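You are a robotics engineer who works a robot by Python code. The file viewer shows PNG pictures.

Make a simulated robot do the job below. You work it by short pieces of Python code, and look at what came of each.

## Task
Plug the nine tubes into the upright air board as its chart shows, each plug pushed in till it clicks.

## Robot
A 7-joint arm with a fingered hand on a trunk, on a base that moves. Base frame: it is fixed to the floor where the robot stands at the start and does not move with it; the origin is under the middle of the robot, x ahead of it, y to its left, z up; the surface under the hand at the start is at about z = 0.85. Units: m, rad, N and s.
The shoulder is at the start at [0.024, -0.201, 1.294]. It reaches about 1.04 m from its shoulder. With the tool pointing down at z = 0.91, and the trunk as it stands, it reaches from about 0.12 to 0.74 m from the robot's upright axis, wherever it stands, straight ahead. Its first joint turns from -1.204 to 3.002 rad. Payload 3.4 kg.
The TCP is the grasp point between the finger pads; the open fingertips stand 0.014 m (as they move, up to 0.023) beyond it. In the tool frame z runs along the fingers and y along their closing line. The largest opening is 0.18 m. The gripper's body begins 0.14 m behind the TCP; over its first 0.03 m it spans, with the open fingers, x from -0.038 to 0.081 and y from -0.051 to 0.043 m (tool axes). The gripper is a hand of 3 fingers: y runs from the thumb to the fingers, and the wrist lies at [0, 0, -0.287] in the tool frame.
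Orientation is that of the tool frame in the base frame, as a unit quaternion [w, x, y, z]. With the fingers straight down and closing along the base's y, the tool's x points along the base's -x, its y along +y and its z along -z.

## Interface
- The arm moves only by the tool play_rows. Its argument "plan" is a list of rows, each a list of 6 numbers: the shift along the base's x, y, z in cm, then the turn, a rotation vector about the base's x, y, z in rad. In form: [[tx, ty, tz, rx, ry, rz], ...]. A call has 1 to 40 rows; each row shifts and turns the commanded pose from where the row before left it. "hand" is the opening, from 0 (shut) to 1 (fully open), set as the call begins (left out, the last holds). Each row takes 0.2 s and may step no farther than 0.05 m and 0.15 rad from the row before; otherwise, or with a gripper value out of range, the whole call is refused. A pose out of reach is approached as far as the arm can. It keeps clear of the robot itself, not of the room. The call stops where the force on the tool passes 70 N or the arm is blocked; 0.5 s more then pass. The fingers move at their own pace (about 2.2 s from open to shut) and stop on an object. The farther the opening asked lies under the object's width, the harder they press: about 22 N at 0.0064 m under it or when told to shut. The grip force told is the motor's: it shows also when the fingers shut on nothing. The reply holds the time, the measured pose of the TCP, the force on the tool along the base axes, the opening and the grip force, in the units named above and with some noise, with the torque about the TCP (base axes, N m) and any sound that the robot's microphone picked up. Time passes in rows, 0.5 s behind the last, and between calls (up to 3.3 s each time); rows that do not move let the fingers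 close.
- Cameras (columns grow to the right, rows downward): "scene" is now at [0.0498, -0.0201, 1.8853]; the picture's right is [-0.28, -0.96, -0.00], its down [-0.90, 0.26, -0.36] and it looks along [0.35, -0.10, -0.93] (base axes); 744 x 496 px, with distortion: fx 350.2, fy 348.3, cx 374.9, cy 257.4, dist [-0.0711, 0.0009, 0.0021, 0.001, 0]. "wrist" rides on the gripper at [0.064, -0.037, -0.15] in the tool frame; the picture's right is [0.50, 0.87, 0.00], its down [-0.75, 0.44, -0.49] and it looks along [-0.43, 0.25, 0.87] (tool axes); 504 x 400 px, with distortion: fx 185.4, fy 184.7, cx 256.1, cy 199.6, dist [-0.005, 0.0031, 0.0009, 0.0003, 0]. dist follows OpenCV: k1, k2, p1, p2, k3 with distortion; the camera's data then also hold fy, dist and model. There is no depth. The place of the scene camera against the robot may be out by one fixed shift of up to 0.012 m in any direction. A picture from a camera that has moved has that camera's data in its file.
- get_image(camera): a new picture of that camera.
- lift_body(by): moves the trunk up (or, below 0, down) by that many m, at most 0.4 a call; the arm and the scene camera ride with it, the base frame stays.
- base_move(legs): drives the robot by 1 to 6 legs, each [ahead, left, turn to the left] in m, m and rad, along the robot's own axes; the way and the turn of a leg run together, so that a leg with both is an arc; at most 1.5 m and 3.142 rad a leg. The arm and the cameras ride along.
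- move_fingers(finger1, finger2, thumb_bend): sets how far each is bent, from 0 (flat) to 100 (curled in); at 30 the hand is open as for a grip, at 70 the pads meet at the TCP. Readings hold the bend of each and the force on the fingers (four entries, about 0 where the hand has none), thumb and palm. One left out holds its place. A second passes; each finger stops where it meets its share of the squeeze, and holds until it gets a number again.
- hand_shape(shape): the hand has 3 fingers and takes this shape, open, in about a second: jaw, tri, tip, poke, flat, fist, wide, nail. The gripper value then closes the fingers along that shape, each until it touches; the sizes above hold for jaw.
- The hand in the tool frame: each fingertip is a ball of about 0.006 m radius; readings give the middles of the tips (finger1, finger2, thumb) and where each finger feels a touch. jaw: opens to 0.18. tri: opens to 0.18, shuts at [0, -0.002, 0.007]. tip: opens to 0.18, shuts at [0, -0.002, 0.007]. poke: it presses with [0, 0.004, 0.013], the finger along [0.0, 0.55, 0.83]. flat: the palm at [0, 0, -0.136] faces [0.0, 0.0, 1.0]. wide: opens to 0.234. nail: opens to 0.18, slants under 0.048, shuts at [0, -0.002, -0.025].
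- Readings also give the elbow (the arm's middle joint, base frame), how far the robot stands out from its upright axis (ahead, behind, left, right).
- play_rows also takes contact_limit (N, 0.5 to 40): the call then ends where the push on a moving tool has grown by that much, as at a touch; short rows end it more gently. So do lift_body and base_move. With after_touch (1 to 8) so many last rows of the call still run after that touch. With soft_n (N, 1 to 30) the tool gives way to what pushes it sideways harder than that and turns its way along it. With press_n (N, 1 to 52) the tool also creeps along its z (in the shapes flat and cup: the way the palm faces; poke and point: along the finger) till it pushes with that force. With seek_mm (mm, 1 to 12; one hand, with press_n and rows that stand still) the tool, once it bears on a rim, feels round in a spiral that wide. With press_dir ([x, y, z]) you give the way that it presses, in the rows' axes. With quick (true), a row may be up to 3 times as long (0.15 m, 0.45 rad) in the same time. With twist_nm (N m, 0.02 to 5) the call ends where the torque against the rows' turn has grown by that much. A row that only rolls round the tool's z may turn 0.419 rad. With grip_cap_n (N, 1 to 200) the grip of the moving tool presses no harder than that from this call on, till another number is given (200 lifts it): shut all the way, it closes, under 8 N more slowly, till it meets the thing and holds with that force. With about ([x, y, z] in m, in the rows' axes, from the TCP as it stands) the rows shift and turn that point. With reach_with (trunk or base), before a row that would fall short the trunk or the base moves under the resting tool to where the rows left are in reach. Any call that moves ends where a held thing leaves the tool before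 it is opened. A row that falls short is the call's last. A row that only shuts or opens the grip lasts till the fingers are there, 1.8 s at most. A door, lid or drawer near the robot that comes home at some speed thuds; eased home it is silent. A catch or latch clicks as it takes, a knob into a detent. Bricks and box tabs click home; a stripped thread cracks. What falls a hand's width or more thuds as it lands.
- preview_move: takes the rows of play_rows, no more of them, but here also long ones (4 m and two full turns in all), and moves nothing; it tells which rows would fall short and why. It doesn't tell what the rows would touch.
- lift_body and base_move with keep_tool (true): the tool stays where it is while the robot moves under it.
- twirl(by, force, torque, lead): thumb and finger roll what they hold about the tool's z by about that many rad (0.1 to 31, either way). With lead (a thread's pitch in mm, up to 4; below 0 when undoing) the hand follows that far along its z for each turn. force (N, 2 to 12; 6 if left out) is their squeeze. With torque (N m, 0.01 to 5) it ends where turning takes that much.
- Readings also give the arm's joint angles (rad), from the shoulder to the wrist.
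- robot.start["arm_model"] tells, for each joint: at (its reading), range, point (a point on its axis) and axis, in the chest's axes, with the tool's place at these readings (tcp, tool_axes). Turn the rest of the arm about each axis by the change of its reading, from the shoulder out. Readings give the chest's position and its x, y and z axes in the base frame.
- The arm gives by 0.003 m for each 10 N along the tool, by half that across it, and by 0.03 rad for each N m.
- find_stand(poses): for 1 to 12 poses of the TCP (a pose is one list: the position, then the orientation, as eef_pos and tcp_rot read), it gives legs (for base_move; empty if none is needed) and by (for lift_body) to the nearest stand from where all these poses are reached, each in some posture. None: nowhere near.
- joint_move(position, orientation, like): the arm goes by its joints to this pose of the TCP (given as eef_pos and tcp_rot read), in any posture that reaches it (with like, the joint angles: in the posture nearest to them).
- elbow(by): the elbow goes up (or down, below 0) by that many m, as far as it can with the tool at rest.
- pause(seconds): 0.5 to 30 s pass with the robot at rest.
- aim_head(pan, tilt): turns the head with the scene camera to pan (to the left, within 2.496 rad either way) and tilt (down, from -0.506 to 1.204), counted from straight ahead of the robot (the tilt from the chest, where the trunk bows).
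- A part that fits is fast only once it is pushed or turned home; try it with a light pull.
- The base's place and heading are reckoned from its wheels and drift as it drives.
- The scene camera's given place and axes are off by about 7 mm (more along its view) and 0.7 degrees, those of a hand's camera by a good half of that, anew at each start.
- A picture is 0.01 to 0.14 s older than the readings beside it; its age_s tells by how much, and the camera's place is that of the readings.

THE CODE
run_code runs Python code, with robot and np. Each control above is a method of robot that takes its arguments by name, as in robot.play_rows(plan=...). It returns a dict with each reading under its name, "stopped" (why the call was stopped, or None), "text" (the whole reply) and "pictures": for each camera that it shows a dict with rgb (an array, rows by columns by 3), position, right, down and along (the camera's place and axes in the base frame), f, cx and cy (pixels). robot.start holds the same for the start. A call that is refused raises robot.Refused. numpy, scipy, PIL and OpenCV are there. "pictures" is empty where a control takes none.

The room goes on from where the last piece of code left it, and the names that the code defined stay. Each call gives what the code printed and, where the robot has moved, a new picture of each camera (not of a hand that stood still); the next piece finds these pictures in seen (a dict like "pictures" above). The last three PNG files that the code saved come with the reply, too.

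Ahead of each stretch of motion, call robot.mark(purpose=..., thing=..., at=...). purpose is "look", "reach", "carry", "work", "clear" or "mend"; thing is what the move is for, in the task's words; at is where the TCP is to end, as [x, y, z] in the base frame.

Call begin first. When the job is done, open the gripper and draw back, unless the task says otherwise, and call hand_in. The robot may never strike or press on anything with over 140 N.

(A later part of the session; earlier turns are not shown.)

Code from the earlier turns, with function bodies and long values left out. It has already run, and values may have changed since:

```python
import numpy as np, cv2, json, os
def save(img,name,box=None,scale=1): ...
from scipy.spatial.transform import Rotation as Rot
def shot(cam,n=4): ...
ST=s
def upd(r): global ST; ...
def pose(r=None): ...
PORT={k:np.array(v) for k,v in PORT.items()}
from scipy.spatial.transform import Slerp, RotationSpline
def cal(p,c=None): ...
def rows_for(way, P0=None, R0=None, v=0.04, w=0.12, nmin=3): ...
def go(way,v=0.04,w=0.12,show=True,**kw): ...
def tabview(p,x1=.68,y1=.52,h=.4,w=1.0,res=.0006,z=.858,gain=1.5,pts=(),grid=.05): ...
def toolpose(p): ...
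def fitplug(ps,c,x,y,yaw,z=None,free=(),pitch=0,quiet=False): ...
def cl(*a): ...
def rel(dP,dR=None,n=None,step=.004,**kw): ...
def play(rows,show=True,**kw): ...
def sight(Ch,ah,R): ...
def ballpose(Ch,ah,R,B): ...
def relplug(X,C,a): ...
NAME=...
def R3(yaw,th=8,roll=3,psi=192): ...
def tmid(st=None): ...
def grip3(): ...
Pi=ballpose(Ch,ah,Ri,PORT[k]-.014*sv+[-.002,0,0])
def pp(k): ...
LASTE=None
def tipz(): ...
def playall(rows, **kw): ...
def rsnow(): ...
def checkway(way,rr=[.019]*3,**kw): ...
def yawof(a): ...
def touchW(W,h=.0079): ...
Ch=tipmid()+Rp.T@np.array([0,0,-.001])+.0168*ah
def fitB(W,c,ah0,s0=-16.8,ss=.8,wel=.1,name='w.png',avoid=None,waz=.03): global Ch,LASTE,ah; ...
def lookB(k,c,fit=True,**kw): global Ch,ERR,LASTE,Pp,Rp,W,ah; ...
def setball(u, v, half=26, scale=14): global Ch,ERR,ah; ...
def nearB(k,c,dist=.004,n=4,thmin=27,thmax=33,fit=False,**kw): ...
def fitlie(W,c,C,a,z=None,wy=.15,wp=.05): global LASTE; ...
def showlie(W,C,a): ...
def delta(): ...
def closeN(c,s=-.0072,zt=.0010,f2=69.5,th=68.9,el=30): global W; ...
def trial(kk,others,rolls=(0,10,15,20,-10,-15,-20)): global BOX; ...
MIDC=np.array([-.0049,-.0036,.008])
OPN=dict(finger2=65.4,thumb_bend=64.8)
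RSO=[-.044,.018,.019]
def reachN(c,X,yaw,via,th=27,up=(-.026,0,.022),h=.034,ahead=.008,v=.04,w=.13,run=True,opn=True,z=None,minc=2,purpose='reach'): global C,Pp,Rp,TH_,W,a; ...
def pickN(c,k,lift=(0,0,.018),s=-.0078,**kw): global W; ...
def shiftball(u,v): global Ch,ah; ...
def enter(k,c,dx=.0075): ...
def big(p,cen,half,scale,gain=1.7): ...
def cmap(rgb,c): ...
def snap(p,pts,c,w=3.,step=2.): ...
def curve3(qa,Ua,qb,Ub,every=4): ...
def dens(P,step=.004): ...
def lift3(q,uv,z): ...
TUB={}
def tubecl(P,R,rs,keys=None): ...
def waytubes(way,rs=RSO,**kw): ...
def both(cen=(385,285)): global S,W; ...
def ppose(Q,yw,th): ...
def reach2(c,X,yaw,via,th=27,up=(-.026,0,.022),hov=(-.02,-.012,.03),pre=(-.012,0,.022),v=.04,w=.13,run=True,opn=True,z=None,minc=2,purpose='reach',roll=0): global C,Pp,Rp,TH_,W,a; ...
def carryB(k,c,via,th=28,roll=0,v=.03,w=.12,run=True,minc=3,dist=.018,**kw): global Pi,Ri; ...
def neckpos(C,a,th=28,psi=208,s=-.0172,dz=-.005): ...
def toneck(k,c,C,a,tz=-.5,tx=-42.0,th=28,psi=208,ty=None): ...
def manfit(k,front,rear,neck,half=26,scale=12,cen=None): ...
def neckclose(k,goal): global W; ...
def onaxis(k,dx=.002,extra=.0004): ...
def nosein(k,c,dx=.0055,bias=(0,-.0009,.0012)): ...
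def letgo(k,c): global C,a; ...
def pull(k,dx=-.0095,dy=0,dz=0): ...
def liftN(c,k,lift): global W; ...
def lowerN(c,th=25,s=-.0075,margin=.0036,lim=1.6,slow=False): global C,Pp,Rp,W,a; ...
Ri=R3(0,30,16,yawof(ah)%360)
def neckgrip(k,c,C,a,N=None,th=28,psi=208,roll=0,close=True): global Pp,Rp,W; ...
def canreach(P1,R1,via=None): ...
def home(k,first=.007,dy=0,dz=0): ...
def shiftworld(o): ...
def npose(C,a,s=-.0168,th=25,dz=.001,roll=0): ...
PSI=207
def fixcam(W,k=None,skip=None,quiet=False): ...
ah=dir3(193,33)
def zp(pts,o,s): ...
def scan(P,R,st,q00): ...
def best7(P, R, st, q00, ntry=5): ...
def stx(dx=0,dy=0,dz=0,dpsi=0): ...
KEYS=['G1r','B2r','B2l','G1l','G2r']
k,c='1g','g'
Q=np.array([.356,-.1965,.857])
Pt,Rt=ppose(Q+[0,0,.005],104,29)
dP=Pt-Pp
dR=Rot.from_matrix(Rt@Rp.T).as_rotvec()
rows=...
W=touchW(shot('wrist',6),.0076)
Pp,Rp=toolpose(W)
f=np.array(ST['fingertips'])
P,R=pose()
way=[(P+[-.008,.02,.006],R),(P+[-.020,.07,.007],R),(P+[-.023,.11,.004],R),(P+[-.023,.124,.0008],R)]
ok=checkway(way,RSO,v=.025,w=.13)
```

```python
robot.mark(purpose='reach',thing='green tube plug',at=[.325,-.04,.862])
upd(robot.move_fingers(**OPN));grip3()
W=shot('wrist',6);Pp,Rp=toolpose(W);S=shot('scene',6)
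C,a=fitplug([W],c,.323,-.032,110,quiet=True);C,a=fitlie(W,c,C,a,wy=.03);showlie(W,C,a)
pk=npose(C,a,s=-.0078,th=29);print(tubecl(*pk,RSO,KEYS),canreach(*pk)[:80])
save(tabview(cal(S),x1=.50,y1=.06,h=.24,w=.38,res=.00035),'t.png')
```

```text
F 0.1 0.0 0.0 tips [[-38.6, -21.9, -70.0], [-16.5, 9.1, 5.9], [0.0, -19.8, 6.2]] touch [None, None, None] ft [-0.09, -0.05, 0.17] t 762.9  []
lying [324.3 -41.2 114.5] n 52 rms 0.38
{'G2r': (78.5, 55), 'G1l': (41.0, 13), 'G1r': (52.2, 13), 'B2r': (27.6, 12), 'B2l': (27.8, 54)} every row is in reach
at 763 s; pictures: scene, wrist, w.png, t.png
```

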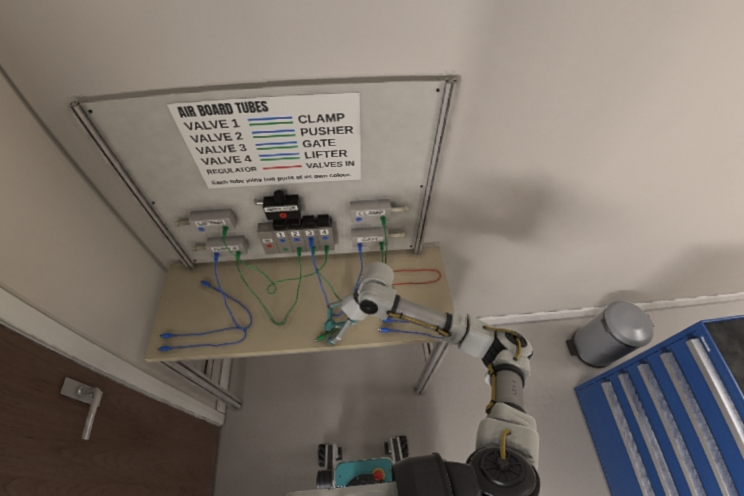

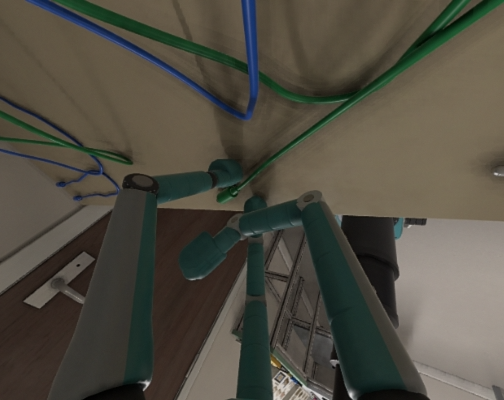

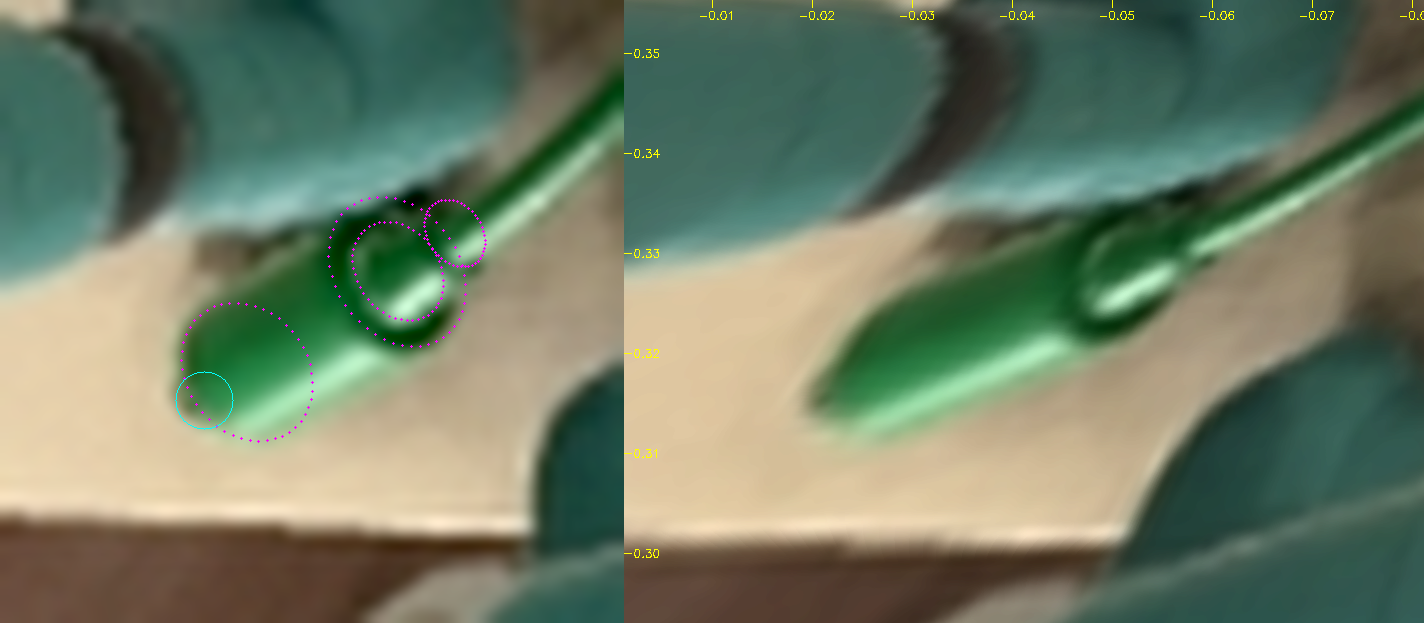

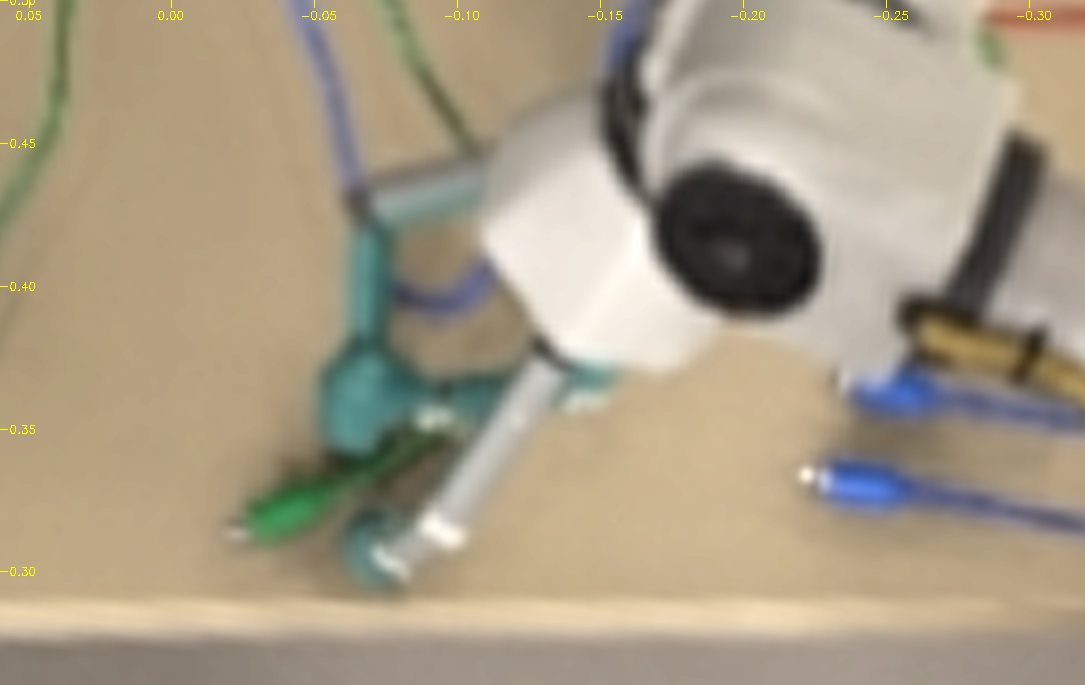

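```python
DY=-2;TH_=29
lowerN(c,th=29,s=-.0078,margin=.003);print(ST['joint angles'])
f=np.array(ST['fingertips']);e=relplug(Pp+f[1:]@Rp.T,C,a);z=((pose()[0]+f@pose()[1].T)[1:,2].min()-.8503)*1e3
if z<9.6 and e[0,1]>9.5 and e[1,1]<-9.5 and len(LASTE)>15:
    closeN(c,s=-.0078,el=29);liftN(c,k,(-.002,0,.018))
DY=0
```

```text
move [-3.1 24.7  3. ] [0.  0.  8.4] tGb 73.5 #72
  F 0.0 1.7 0.5 tips [[-38.6, -21.9, -70.0], [-15.3, 8.7, 7.1], [0.2, -20.1, 7.3]] touch [None, [-13.0, 13.1, 15.0], [3.9, -21.8, 15.3]] ft [0.0, -0.7, 2.3] t 767.2 stopped in row 12: the force on the tool changed by as much as was asked; the commanded pose now lies on the row's line, as far along as the tool got []
  tip heights (eef) [92.3  8.1  7.6]
  touch z corr 0.3
lying [324.3 -39.3 114.6] n 62 rms 0.46
  tips rel plug [[-6.7, 13.5, 1.4], [-8.4, -19.2, 0.9]] closed mid [-10.0, -2.1, -1.2]
[0.935, 0.44, -1.189, 1.787, 1.367, -1.382, -2.827]
  shift [-2.8  1.1  2.8]
  F 0.0 10.6 5.0 tips [[-38.6, -21.9, -70.0], [-9.7, 5.6, 8.9], [-0.4, -12.0, 5.6]] touch [None, [-7.8, 6.0, 13.2], [-1.6, -7.9, 7.2]] ft [-0.68, 0.48, 4.45] t 769.3  []
  tip heights (eef) [94.5  7.   9.7]
[100.0, 67.0, 66.0]
inhand az 210.9 el 29.7 pinch at [-10.3   1.6   0.2] ball [-26.3 -15.7  25.2] n 31 rms 0.26
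  contact offset: forward 0.2 down 3.3 | tips apart 20.2 touches apart 16.4
  F 0.1 2.6 2.4 tips [[-38.6, -21.9, -70.0], [-7.6, -0.4, 6.9], [-0.2, -14.1, 6.8]] touch [None, [-5.6, -4.1, 8.2], [-2.9, -10.9, 8.7]] ft [-0.3, -0.1, 0.5] t 770.7  []
few edges
inhand az 216.6 el 29.0 pinch at [-6.9 -0.   0. ] ball [-23.  -21.4  21.4] n 3 rms 1.14
  contact offset: forward 1.2 down 1.2 | tips apart 15.6 touches apart 7.3
at 771 s; pictures: scene, wrist, w.png
```

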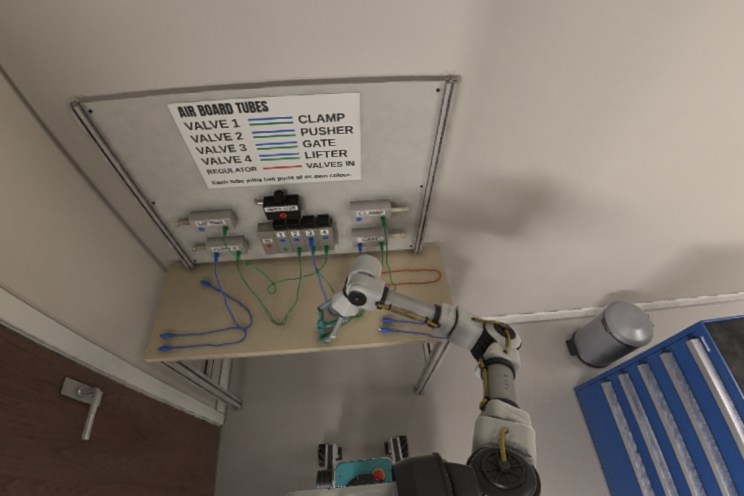

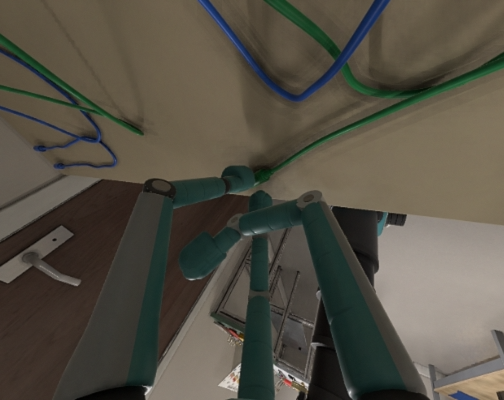

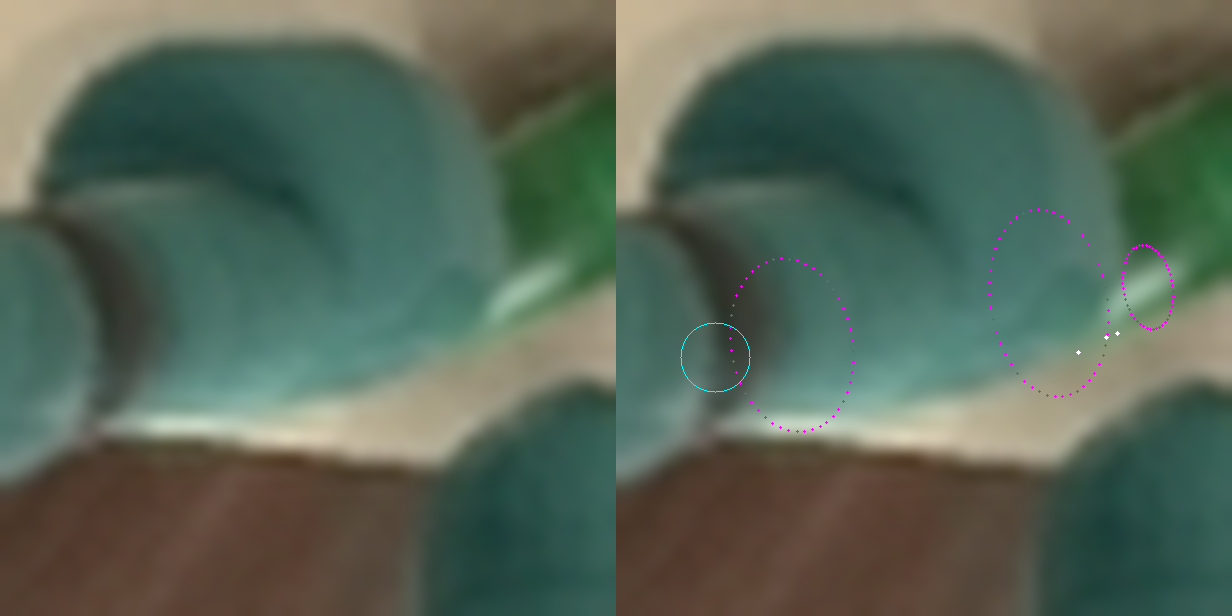

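```python
upd(robot.pause(seconds=.5));grip3();print(ST['bend']);both((345,315))
```

```text
F 0.0 0.0 0.1 tips [[-38.6, -21.9, -70.0], [-6.4, 4.9, 8.3], [-0.4, -10.8, 7.0]] touch [None, None, None] ft [-0.17, 0.33, 0.26] t 771.7  []
[100.0, 69.0, 68.0]
origin 295 265 scale 8
at 772 s; pictures: scene, wrist, w.png
```

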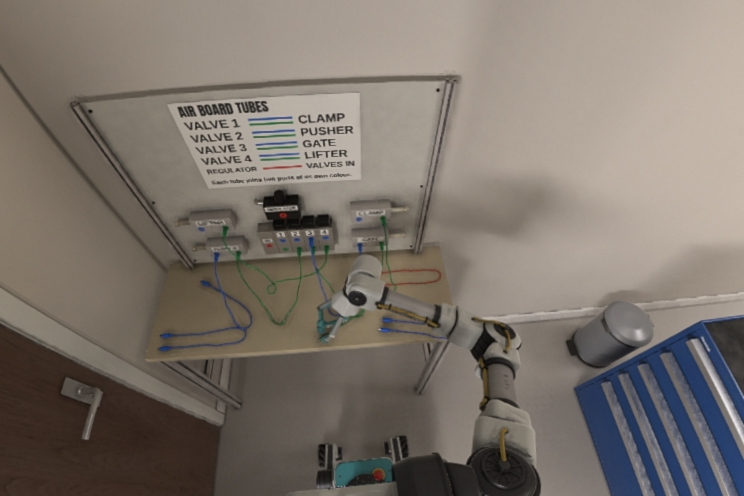

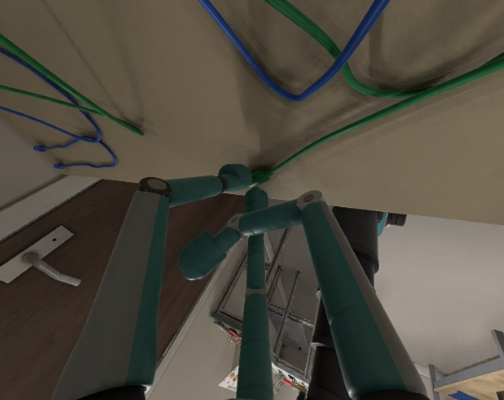

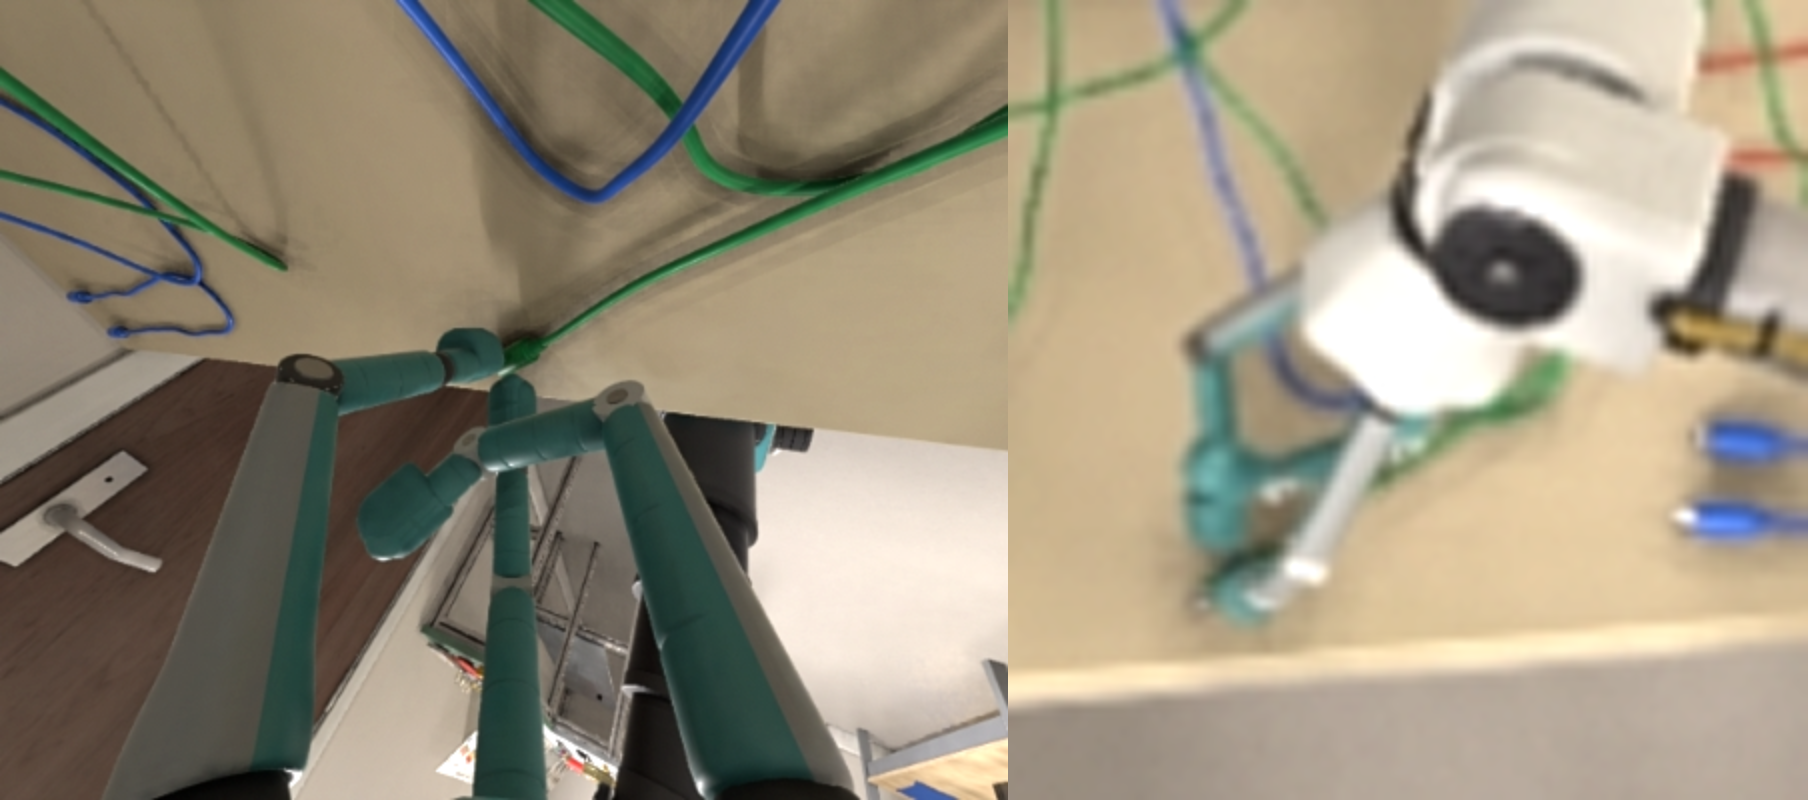

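```python
robot.mark(purpose='mend',thing='green tube plug that slipped',at=[.325,-.05,.862])
upd(robot.move_fingers(**OPN));grip3()
W=shot('wrist',6);Pp,Rp=toolpose(W)
C,a=fitplug([W],c,.323,-.045,115,quiet=True);C,a=fitlie(W,c,C,a,wy=.03);showlie(W,C,a)
pk=npose(C,a,s=-.007,th=29);print(tubecl(*pk,RSO,KEYS),canreach(*pk)[:80],relplug(Pp+Rp@MIDC,C,a))
```

```text
F 0.1 0.1 0.0 tips [[-38.6, -21.9, -70.0], [-15.0, 8.8, 7.8], [-0.4, -19.8, 7.0]] touch [None, None, None] ft [0.0, 0.01, -0.08] t 772.5  []
lying [325.  -48.6 119.7] n 86 rms 0.48
{'G2r': (79.3, 55), 'G1l': (35.4, 13), 'G1r': (46.8, 13), 'B2r': (24.0, 13), 'B2l': (26.6, 53)} every row is in reach [-0.  -1.5 16.1]
at 773 s; pictures: scene, wrist, w.png
```

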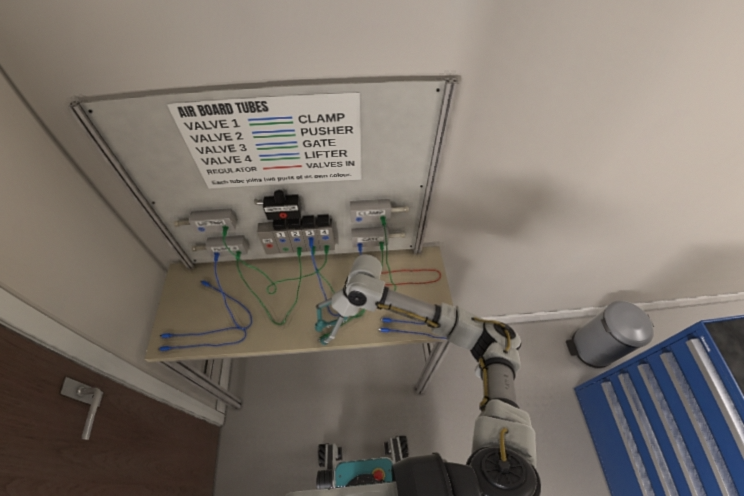

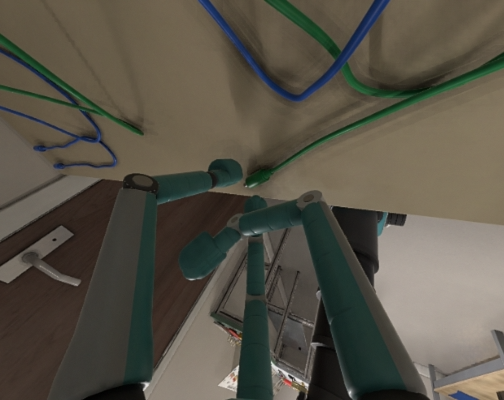

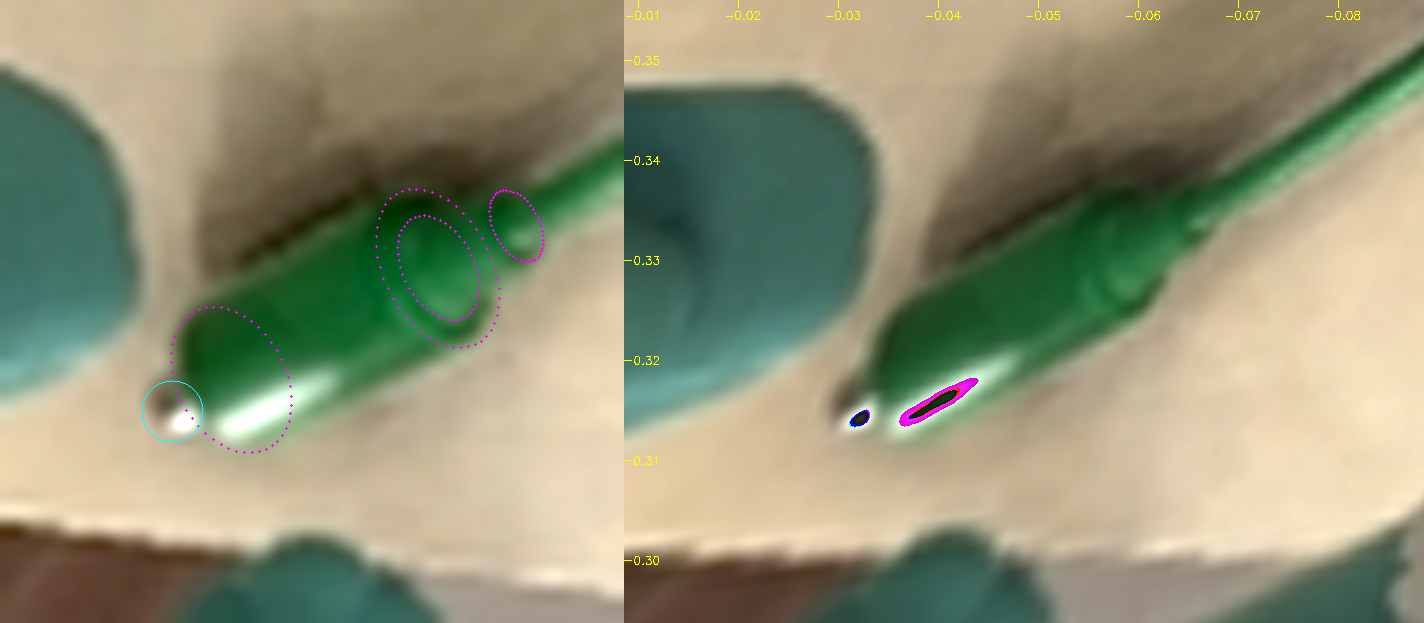

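```python
DR=0
def npose(C,a,s=-.0168,th=25,dz=.001,roll=0):
    R=R3(yawof(a)+DY,th,roll+DR,PSI);return C+s*a+[0,0,dz]-R@MIDC,R
DY=-3;DR=2.5
lowerN(c,th=29,s=-.0062,margin=.003);print(ST['joint angles'])
f=np.array(ST['fingertips']);e=relplug(Pp+f[1:]@Rp.T,C,a);z=((pose()[0]+f@pose()[1].T)[1:,2].min()-.8503)*1e3
if z<9.6 and e[0,1]>9.5 and e[1,1]<-9.5 and len(LASTE)>15:
    closeN(c,s=-.007,el=29,zt=.0012)
DY=0;DR=0
```

```text
move [  2.6  -5.8 -13. ] [-1.3  2.2  4.2] tCg 61.6 #75
  F 0.1 0.0 2.1 tips [[-38.6, -21.9, -70.0], [-15.0, 8.8, 7.8], [-0.3, -19.9, 8.1]] touch [None, None, [3.9, -21.0, 15.7]] ft [-0.1, -0.8, 2.1] t 776.2 stopped in row 9: the force on the tool changed by as much as was asked; the commanded pose now lies on the row's line, as far along as the tool got []
  tip heights (eef) [92.1  7.9  6.2]
  touch z corr 0.4
lying [323.6 -48.3 119. ] n 60 rms 0.38
  tips rel plug [[-4.1, 12.9, 2.6], [-5.4, -19.2, 0.9]] closed mid [-7.6, -2.5, 0.1]
[0.967, 0.41, -1.187, 1.712, 1.442, -1.443, -2.913]
  shift [-2.5 -0.7  1.6]
  F 0.1 8.9 8.5 tips [[-38.6, -21.9, -70.0], [-8.6, 6.1, 7.6], [-0.3, -11.8, 8.5]] touch [None, [-6.5, 2.7, 9.3], [-0.6, -8.6, 7.8]] ft [-0.05, 0.24, 1.15] t 778.3  []
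  tip heights (eef) [95.4  9.   7.7]
[100.0, 68.0, 68.0]
inhand az 204.2 el 30.9 pinch at [-5.7  0.2  0.2] ball [-23.3 -12.1  21.8] n 36 rms 0.24
  contact offset: forward -0.4 down 0.8 | tips apart 19.8 touches apart 12.8
at 778 s; pictures: scene, wrist, w.png
```

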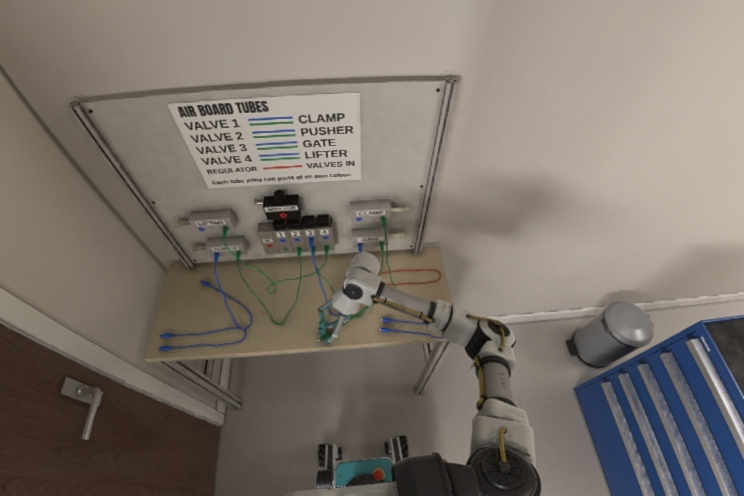

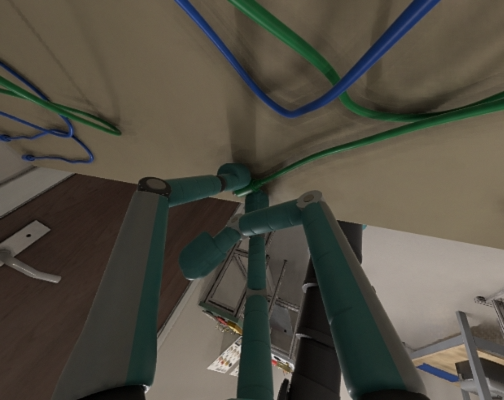

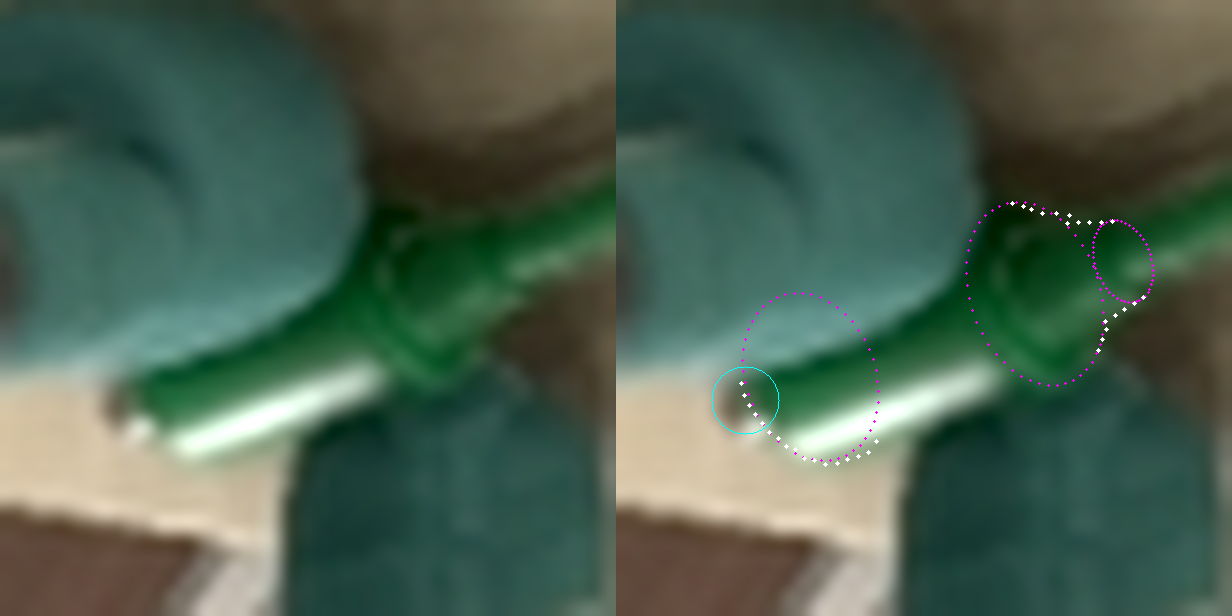

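```python
def liftN(c,k,lift):
    global W
    F=ST['finger forces']
    if min(F[1],F[4])<3.5: print('WEAK pinch');return
    robot.mark(purpose='carry',thing='plug to port '+NAME[k],at=(PORT[k]-[.04,0,0]).round(3).tolist())
    lift=np.array(lift);playall(rel(lift*[0,0,.1],n=1)+rel(lift*[.2,.2,.2],n=1)+rel(lift*[.8,.8,.7],n=2));grip3()
    if tmid() is not None: W=shot('wrist',6);fitB(W,c,ah,s0=-6.5,ss=.35,wel=.08);delta()
def carryB(k,c,via,th=28,roll=0,v=.03,w=.12,run=True,minc=3,dist=.018,pre=(-.022,0,.002),**kw):
    global Ri,Pi
    Ri=R3(0,th,roll,yawof(ah)%360);sv=sight(Ch,ah,Ri)
    Pi=ballpose(Ch,ah,Ri,PORT[k]-dist*sv+[-.004,-.002,-.002])
    P,R=pose();sl=Slerp([0,1],Rot.from_matrix([R,Ri]))
    way=[(np.array(p_,float),sl(t_).as_matrix()) for p_,t_ in via]+[(Pi+pre,sl(.95).as_matrix()),(Pi,Ri)]
    ok=checkway(way,rsnow(),v=v,w=w);waytubes(way,rsnow(),v=v,w=w)
    print('at hole',cl(ballpose(Ch,ah,Ri,PORT[k]),Ri,rsnow()),'home',cl(ballpose(Ch,ah,Ri,PORT[k]+[.01,0,0]),Ri,rsnow()),'sight',sv.round(2),Pi.round(3))
    if not run or ok<minc: print('NOT RUN');return
    robot.mark(purpose='carry',thing='plug to port '+NAME[k],at=Pi.round(3).tolist())
    playall(rows_for(way,v=v,w=w));grip3();print(ST['joint angles'])
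    if tmid() is not None: lookB(k,c,**kw)
liftN(c,k,(-.001,0,.018))
TUB.pop('RGr',None);print(TUB['LGl'][::6].round(3).tolist(),TUB['G2r'][::8].round(3).tolist())
via=[((.33,-.04,.95),.2),((.39,.01,1.035),.55),((.47,.05,1.04),.82)]
if tmid() is not None: carryB(k,c,via,th=29,roll=0,s0=-6,ss=.4,wel=.06,dist=.014,pre=(-.018,0,.016),run=False)
```

```text
F 0.0 8.1 8.2 tips [[-38.6, -21.9, -70.0], [-7.1, 6.6, 7.5], [-0.3, -11.8, 8.5]] touch [None, [-5.3, 3.9, 7.7], [-0.4, -7.8, 7.2]] ft [0.5, 0.3, -0.2] t 779.5  []
inhand az 196.2 el 33.7 pinch at [-5.9  1.2  0.3] ball [-22.9  -9.   22. ] n 35 rms 0.25
  contact offset: forward -1.1 down 0.1 | tips apart 19.6 touches apart 12.7
[[0.555, 0.214, 1.105], [0.532, 0.208, 1.097], [0.519, 0.198, 1.083], [0.51, 0.183, 1.064], [0.503, 0.168, 1.047], [0.497, 0.152, 1.03], [0.489, 0.133, 1.016], [0.481, 0.11, 1.003], [0.47, 0.092, 0.991], [0.452, 0.09, 0.977], [0.435, 0.094, 0.967], [0.451, 0.109, 0.97], [0.465, 0.088, 0.975], [0.472, 0.066, 0.974], [0.476, 0.041, 0.973], [0.48, 0.018, 0.972], [0.485, -0.006, 0.971], [0.491, -0.03, 0.97], [0.502, -0.052, 0.971], [0.518, -0.066, 0.973], [0.541, -0.073, 0.975]] [[0.554, 0.016, 0.974], [0.522, 0.013, 0.968], [0.492, 0.015, 0.957], [0.465, 0.024, 0.943], [0.439, 0.033, 0.926], [0.419, 0.047, 0.906], [0.4, 0.067, 0.89], [0.379, 0.086, 0.876]]
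  way: 21 rows, least clearance t2g 15.7 #43 at row 20 | every row is in reach
  tubes {'G2r': (22.9, 43, 20)}
at hole valves 14.9 #21 home valves 4.9 #21 sight [ 0.77  0.25 -0.59] [0.542 0.058 0.989]
NOT RUN
at 779 s; pictures: scene, wrist, w.png
```

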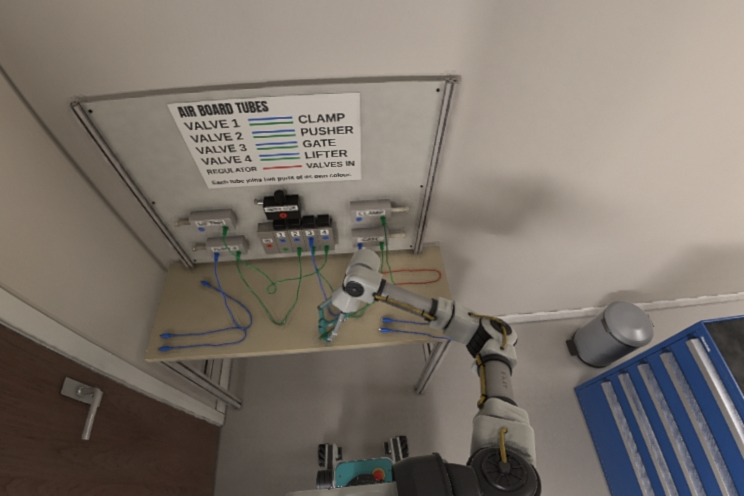

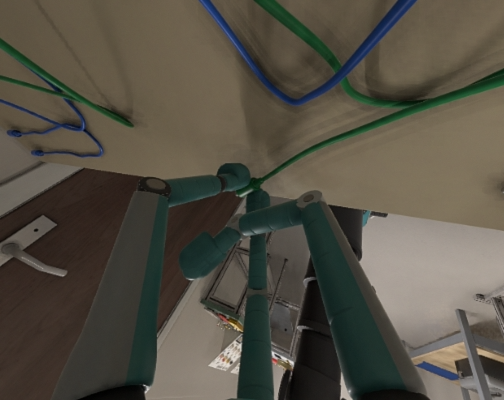

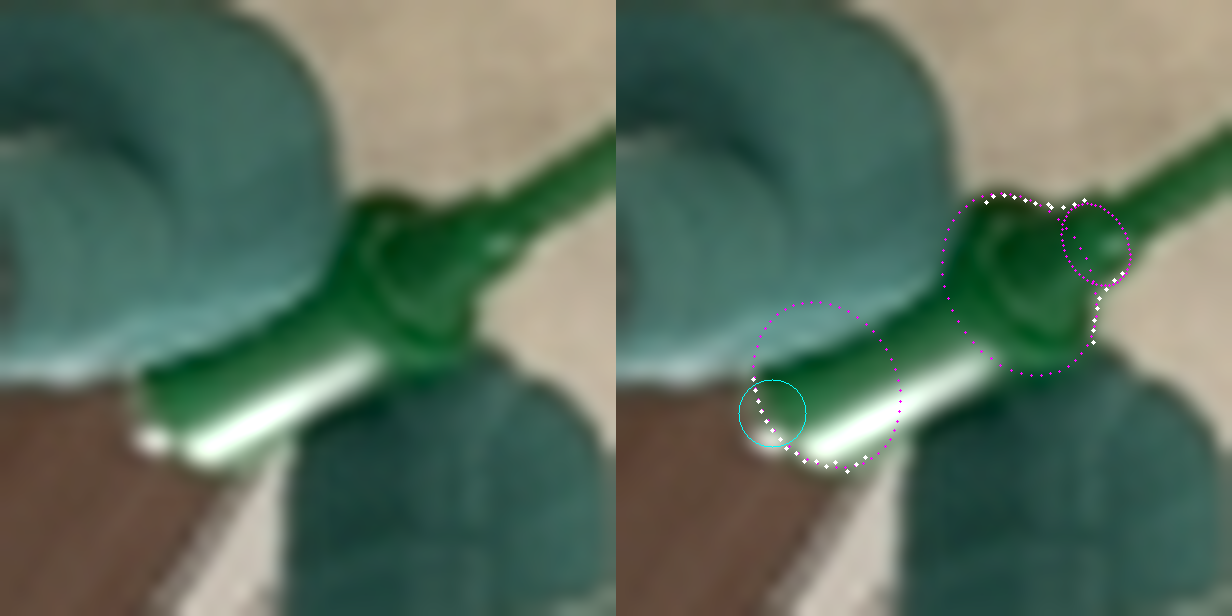

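```python
carryB(k,c,via,th=31,roll=0,s0=-6,ss=.4,wel=.08,waz=.06,dist=.014,pre=(-.018,0,.016))
```

```text
way: 21 rows, least clearance t2g 14.8 #44 at row 20 | every row is in reach
  tubes {'G2r': (22.4, 43, 20)}
at hole p2g 15.0 #46 home valves 5.1 #21 sight [ 0.79  0.25 -0.56] [0.542 0.058 0.988]
  F 0.0 8.2 8.3 tips [[-38.6, -21.9, -70.0], [-5.1, 7.3, 6.2], [-0.3, -11.8, 8.5]] touch [None, [-4.5, 4.5, 7.9], [-0.2, -8.8, 7.4]] ft [1.3, -0.4, -0.4] t 784.1  []
[1.138, -0.171, -1.241, 1.248, 0.497, -1.609, -0.639]
portfit n 34 r 9.30 rms 0.30
portfit n 38 r 9.30 rms 0.27
portfit n 23 r 9.31 rms 0.13
fixcam ['Lg', '3g', '4b', '4g', '1b', '1g', '2b'] [-0.56  0.92  0.39  0.01 -0.14 -0.04] res px 0.19
inhand az 182.7 el 31.7 pinch at [-4.9  0.7  0.3] ball [-23.1  -3.8  20.9] n 15 rms 0.23
ball-port [-17.9   0.3   6.4] plug yaw 11.5 pitch -1.7
at 784 s; pictures: scene, wrist, w.png
```

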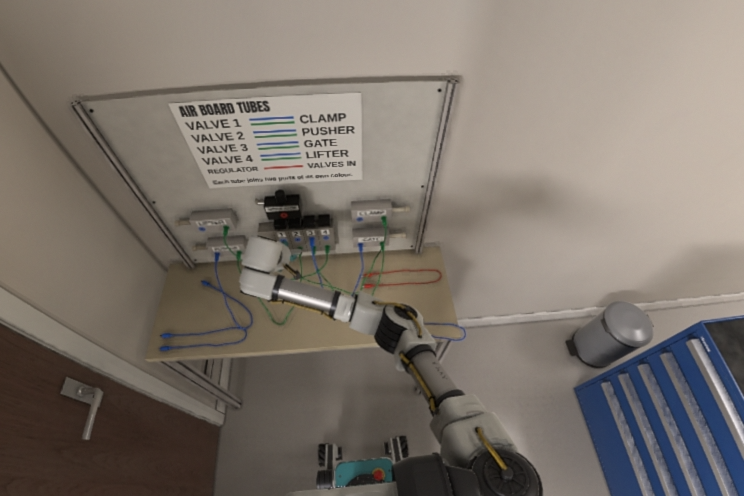

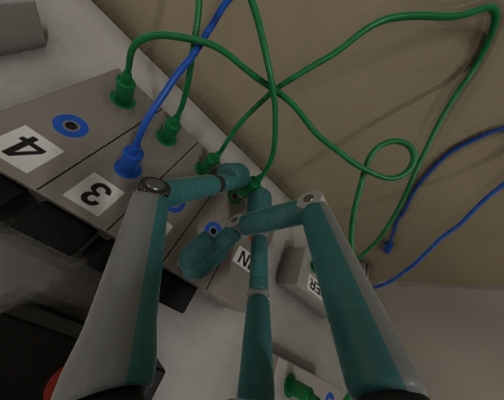

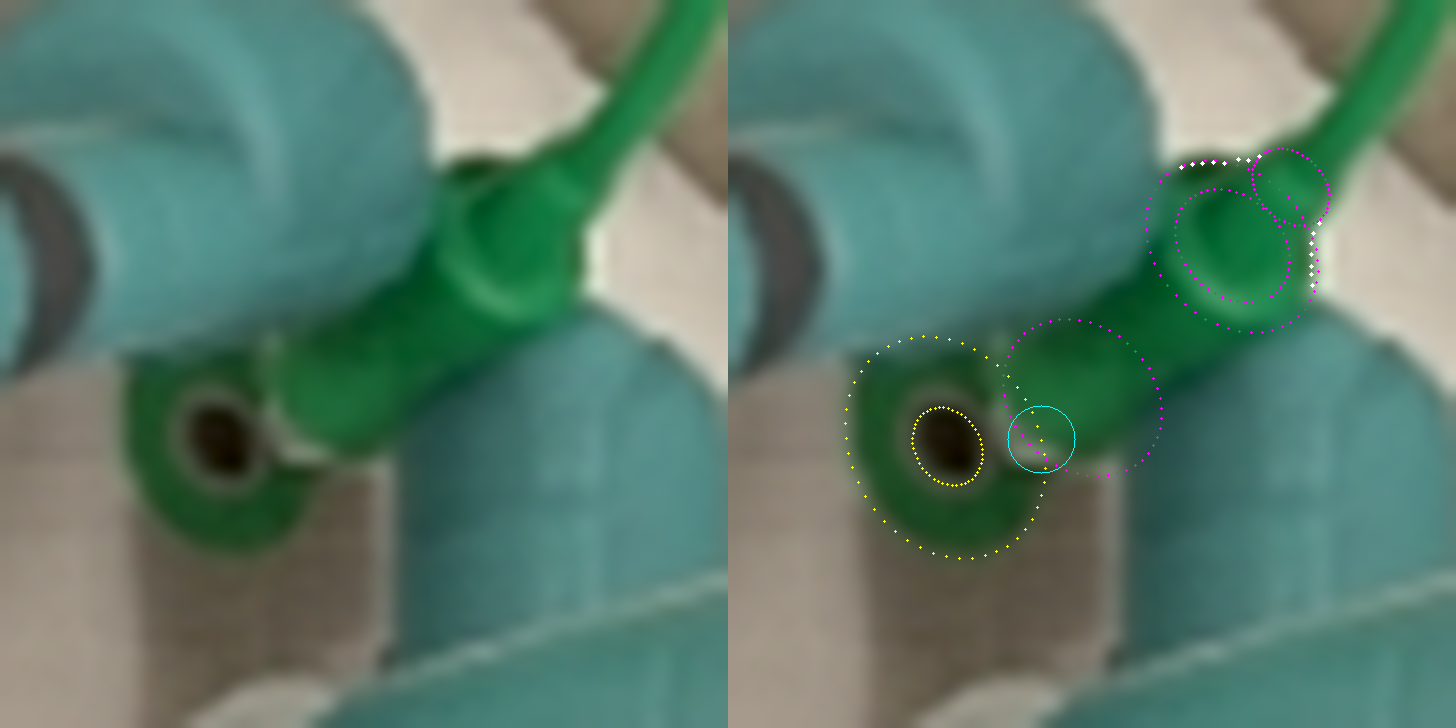

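```python
setball(303,430);nearB(k,c,thmin=27,thmax=33,n=4);pp(k)
```

```text
setball: shift [ 0.2 -1.   0.3] ball-port [-17.7  -0.6   6.2] yaw 9.3 pitch -2.1
move [12.7  5.1 -5.2] tilt 32.3 clear 5 mm in valves 10.3 #21
  F 0.1 8.3 8.4 tips [[-38.6, -21.9, -70.0], [-3.8, 7.3, 6.8], [-0.3, -11.8, 8.5]] touch [None, [-4.1, 3.9, 7.2], [0.8, -9.0, 7.8]] ft [0.3, 0.0, -0.6] t 785.4  []
portfit n 24 r 9.31 rms 0.13
portfit n 26 r 9.30 rms 0.16
portfit n 26 r 9.29 rms 0.13
portfit n 27 r 9.30 rms 0.05
fixcam ['3b', '3g', '4b', 'Ir', '1b', '1g', '2b'] [-0.42  0.42  0.32 -0.   -0.25 -0.09] res px 0.20
ball-port [-4.1 -0.6  2.1] plug yaw 0.1 pitch 0.4
  port - pinch [29.5  0.3 -1.9] tilt 32.7
at 785 s; pictures: scene, wrist, w.png
```

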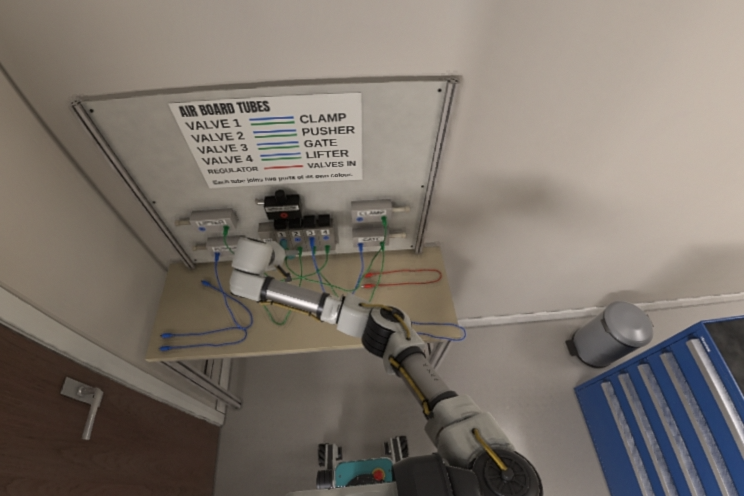

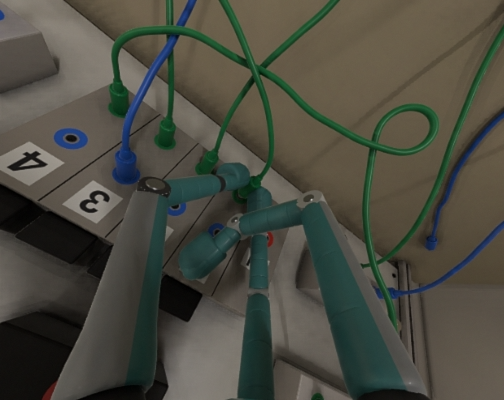

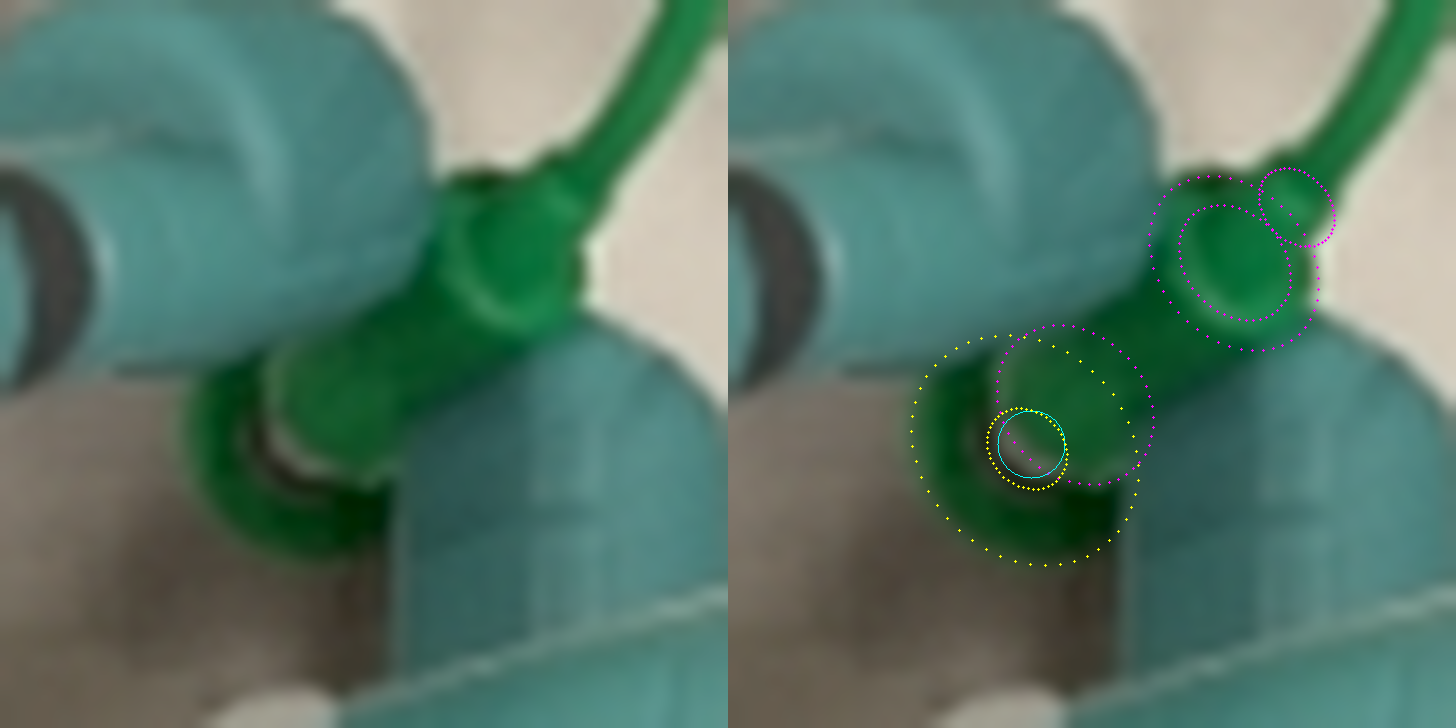

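```python
nosein(k,c,dx=.0058,bias=(0,.0002,.0011))
```

```text
nose in [ 2.5  0.6 -2.1]
  F 0.0 8.0 9.7 tips [[-38.6, -21.9, -70.0], [-4.1, 6.9, 5.7], [-0.2, -13.0, 8.6]] touch [None, [-2.7, 2.7, 8.5], [0.3, -8.7, 8.5]] ft [-3.95, -1.38, -0.1] t 787.1  []
  contact offset: forward -0.1 down 1.6 | tips apart 20.5 touches apart 11.8
in port: dep 1.2 yaw -1.1 pitch -0.7 n 17 tips rel [[-5.1, 10.8, 2.4], [-4.8, -9.7, 0.9]] pinch [-5.0, 0.3, -0.0]
  port - pinch [23.3 -0.8 -0.3] tilt 32.6
at 787 s; pictures: scene, wrist, w.png
```

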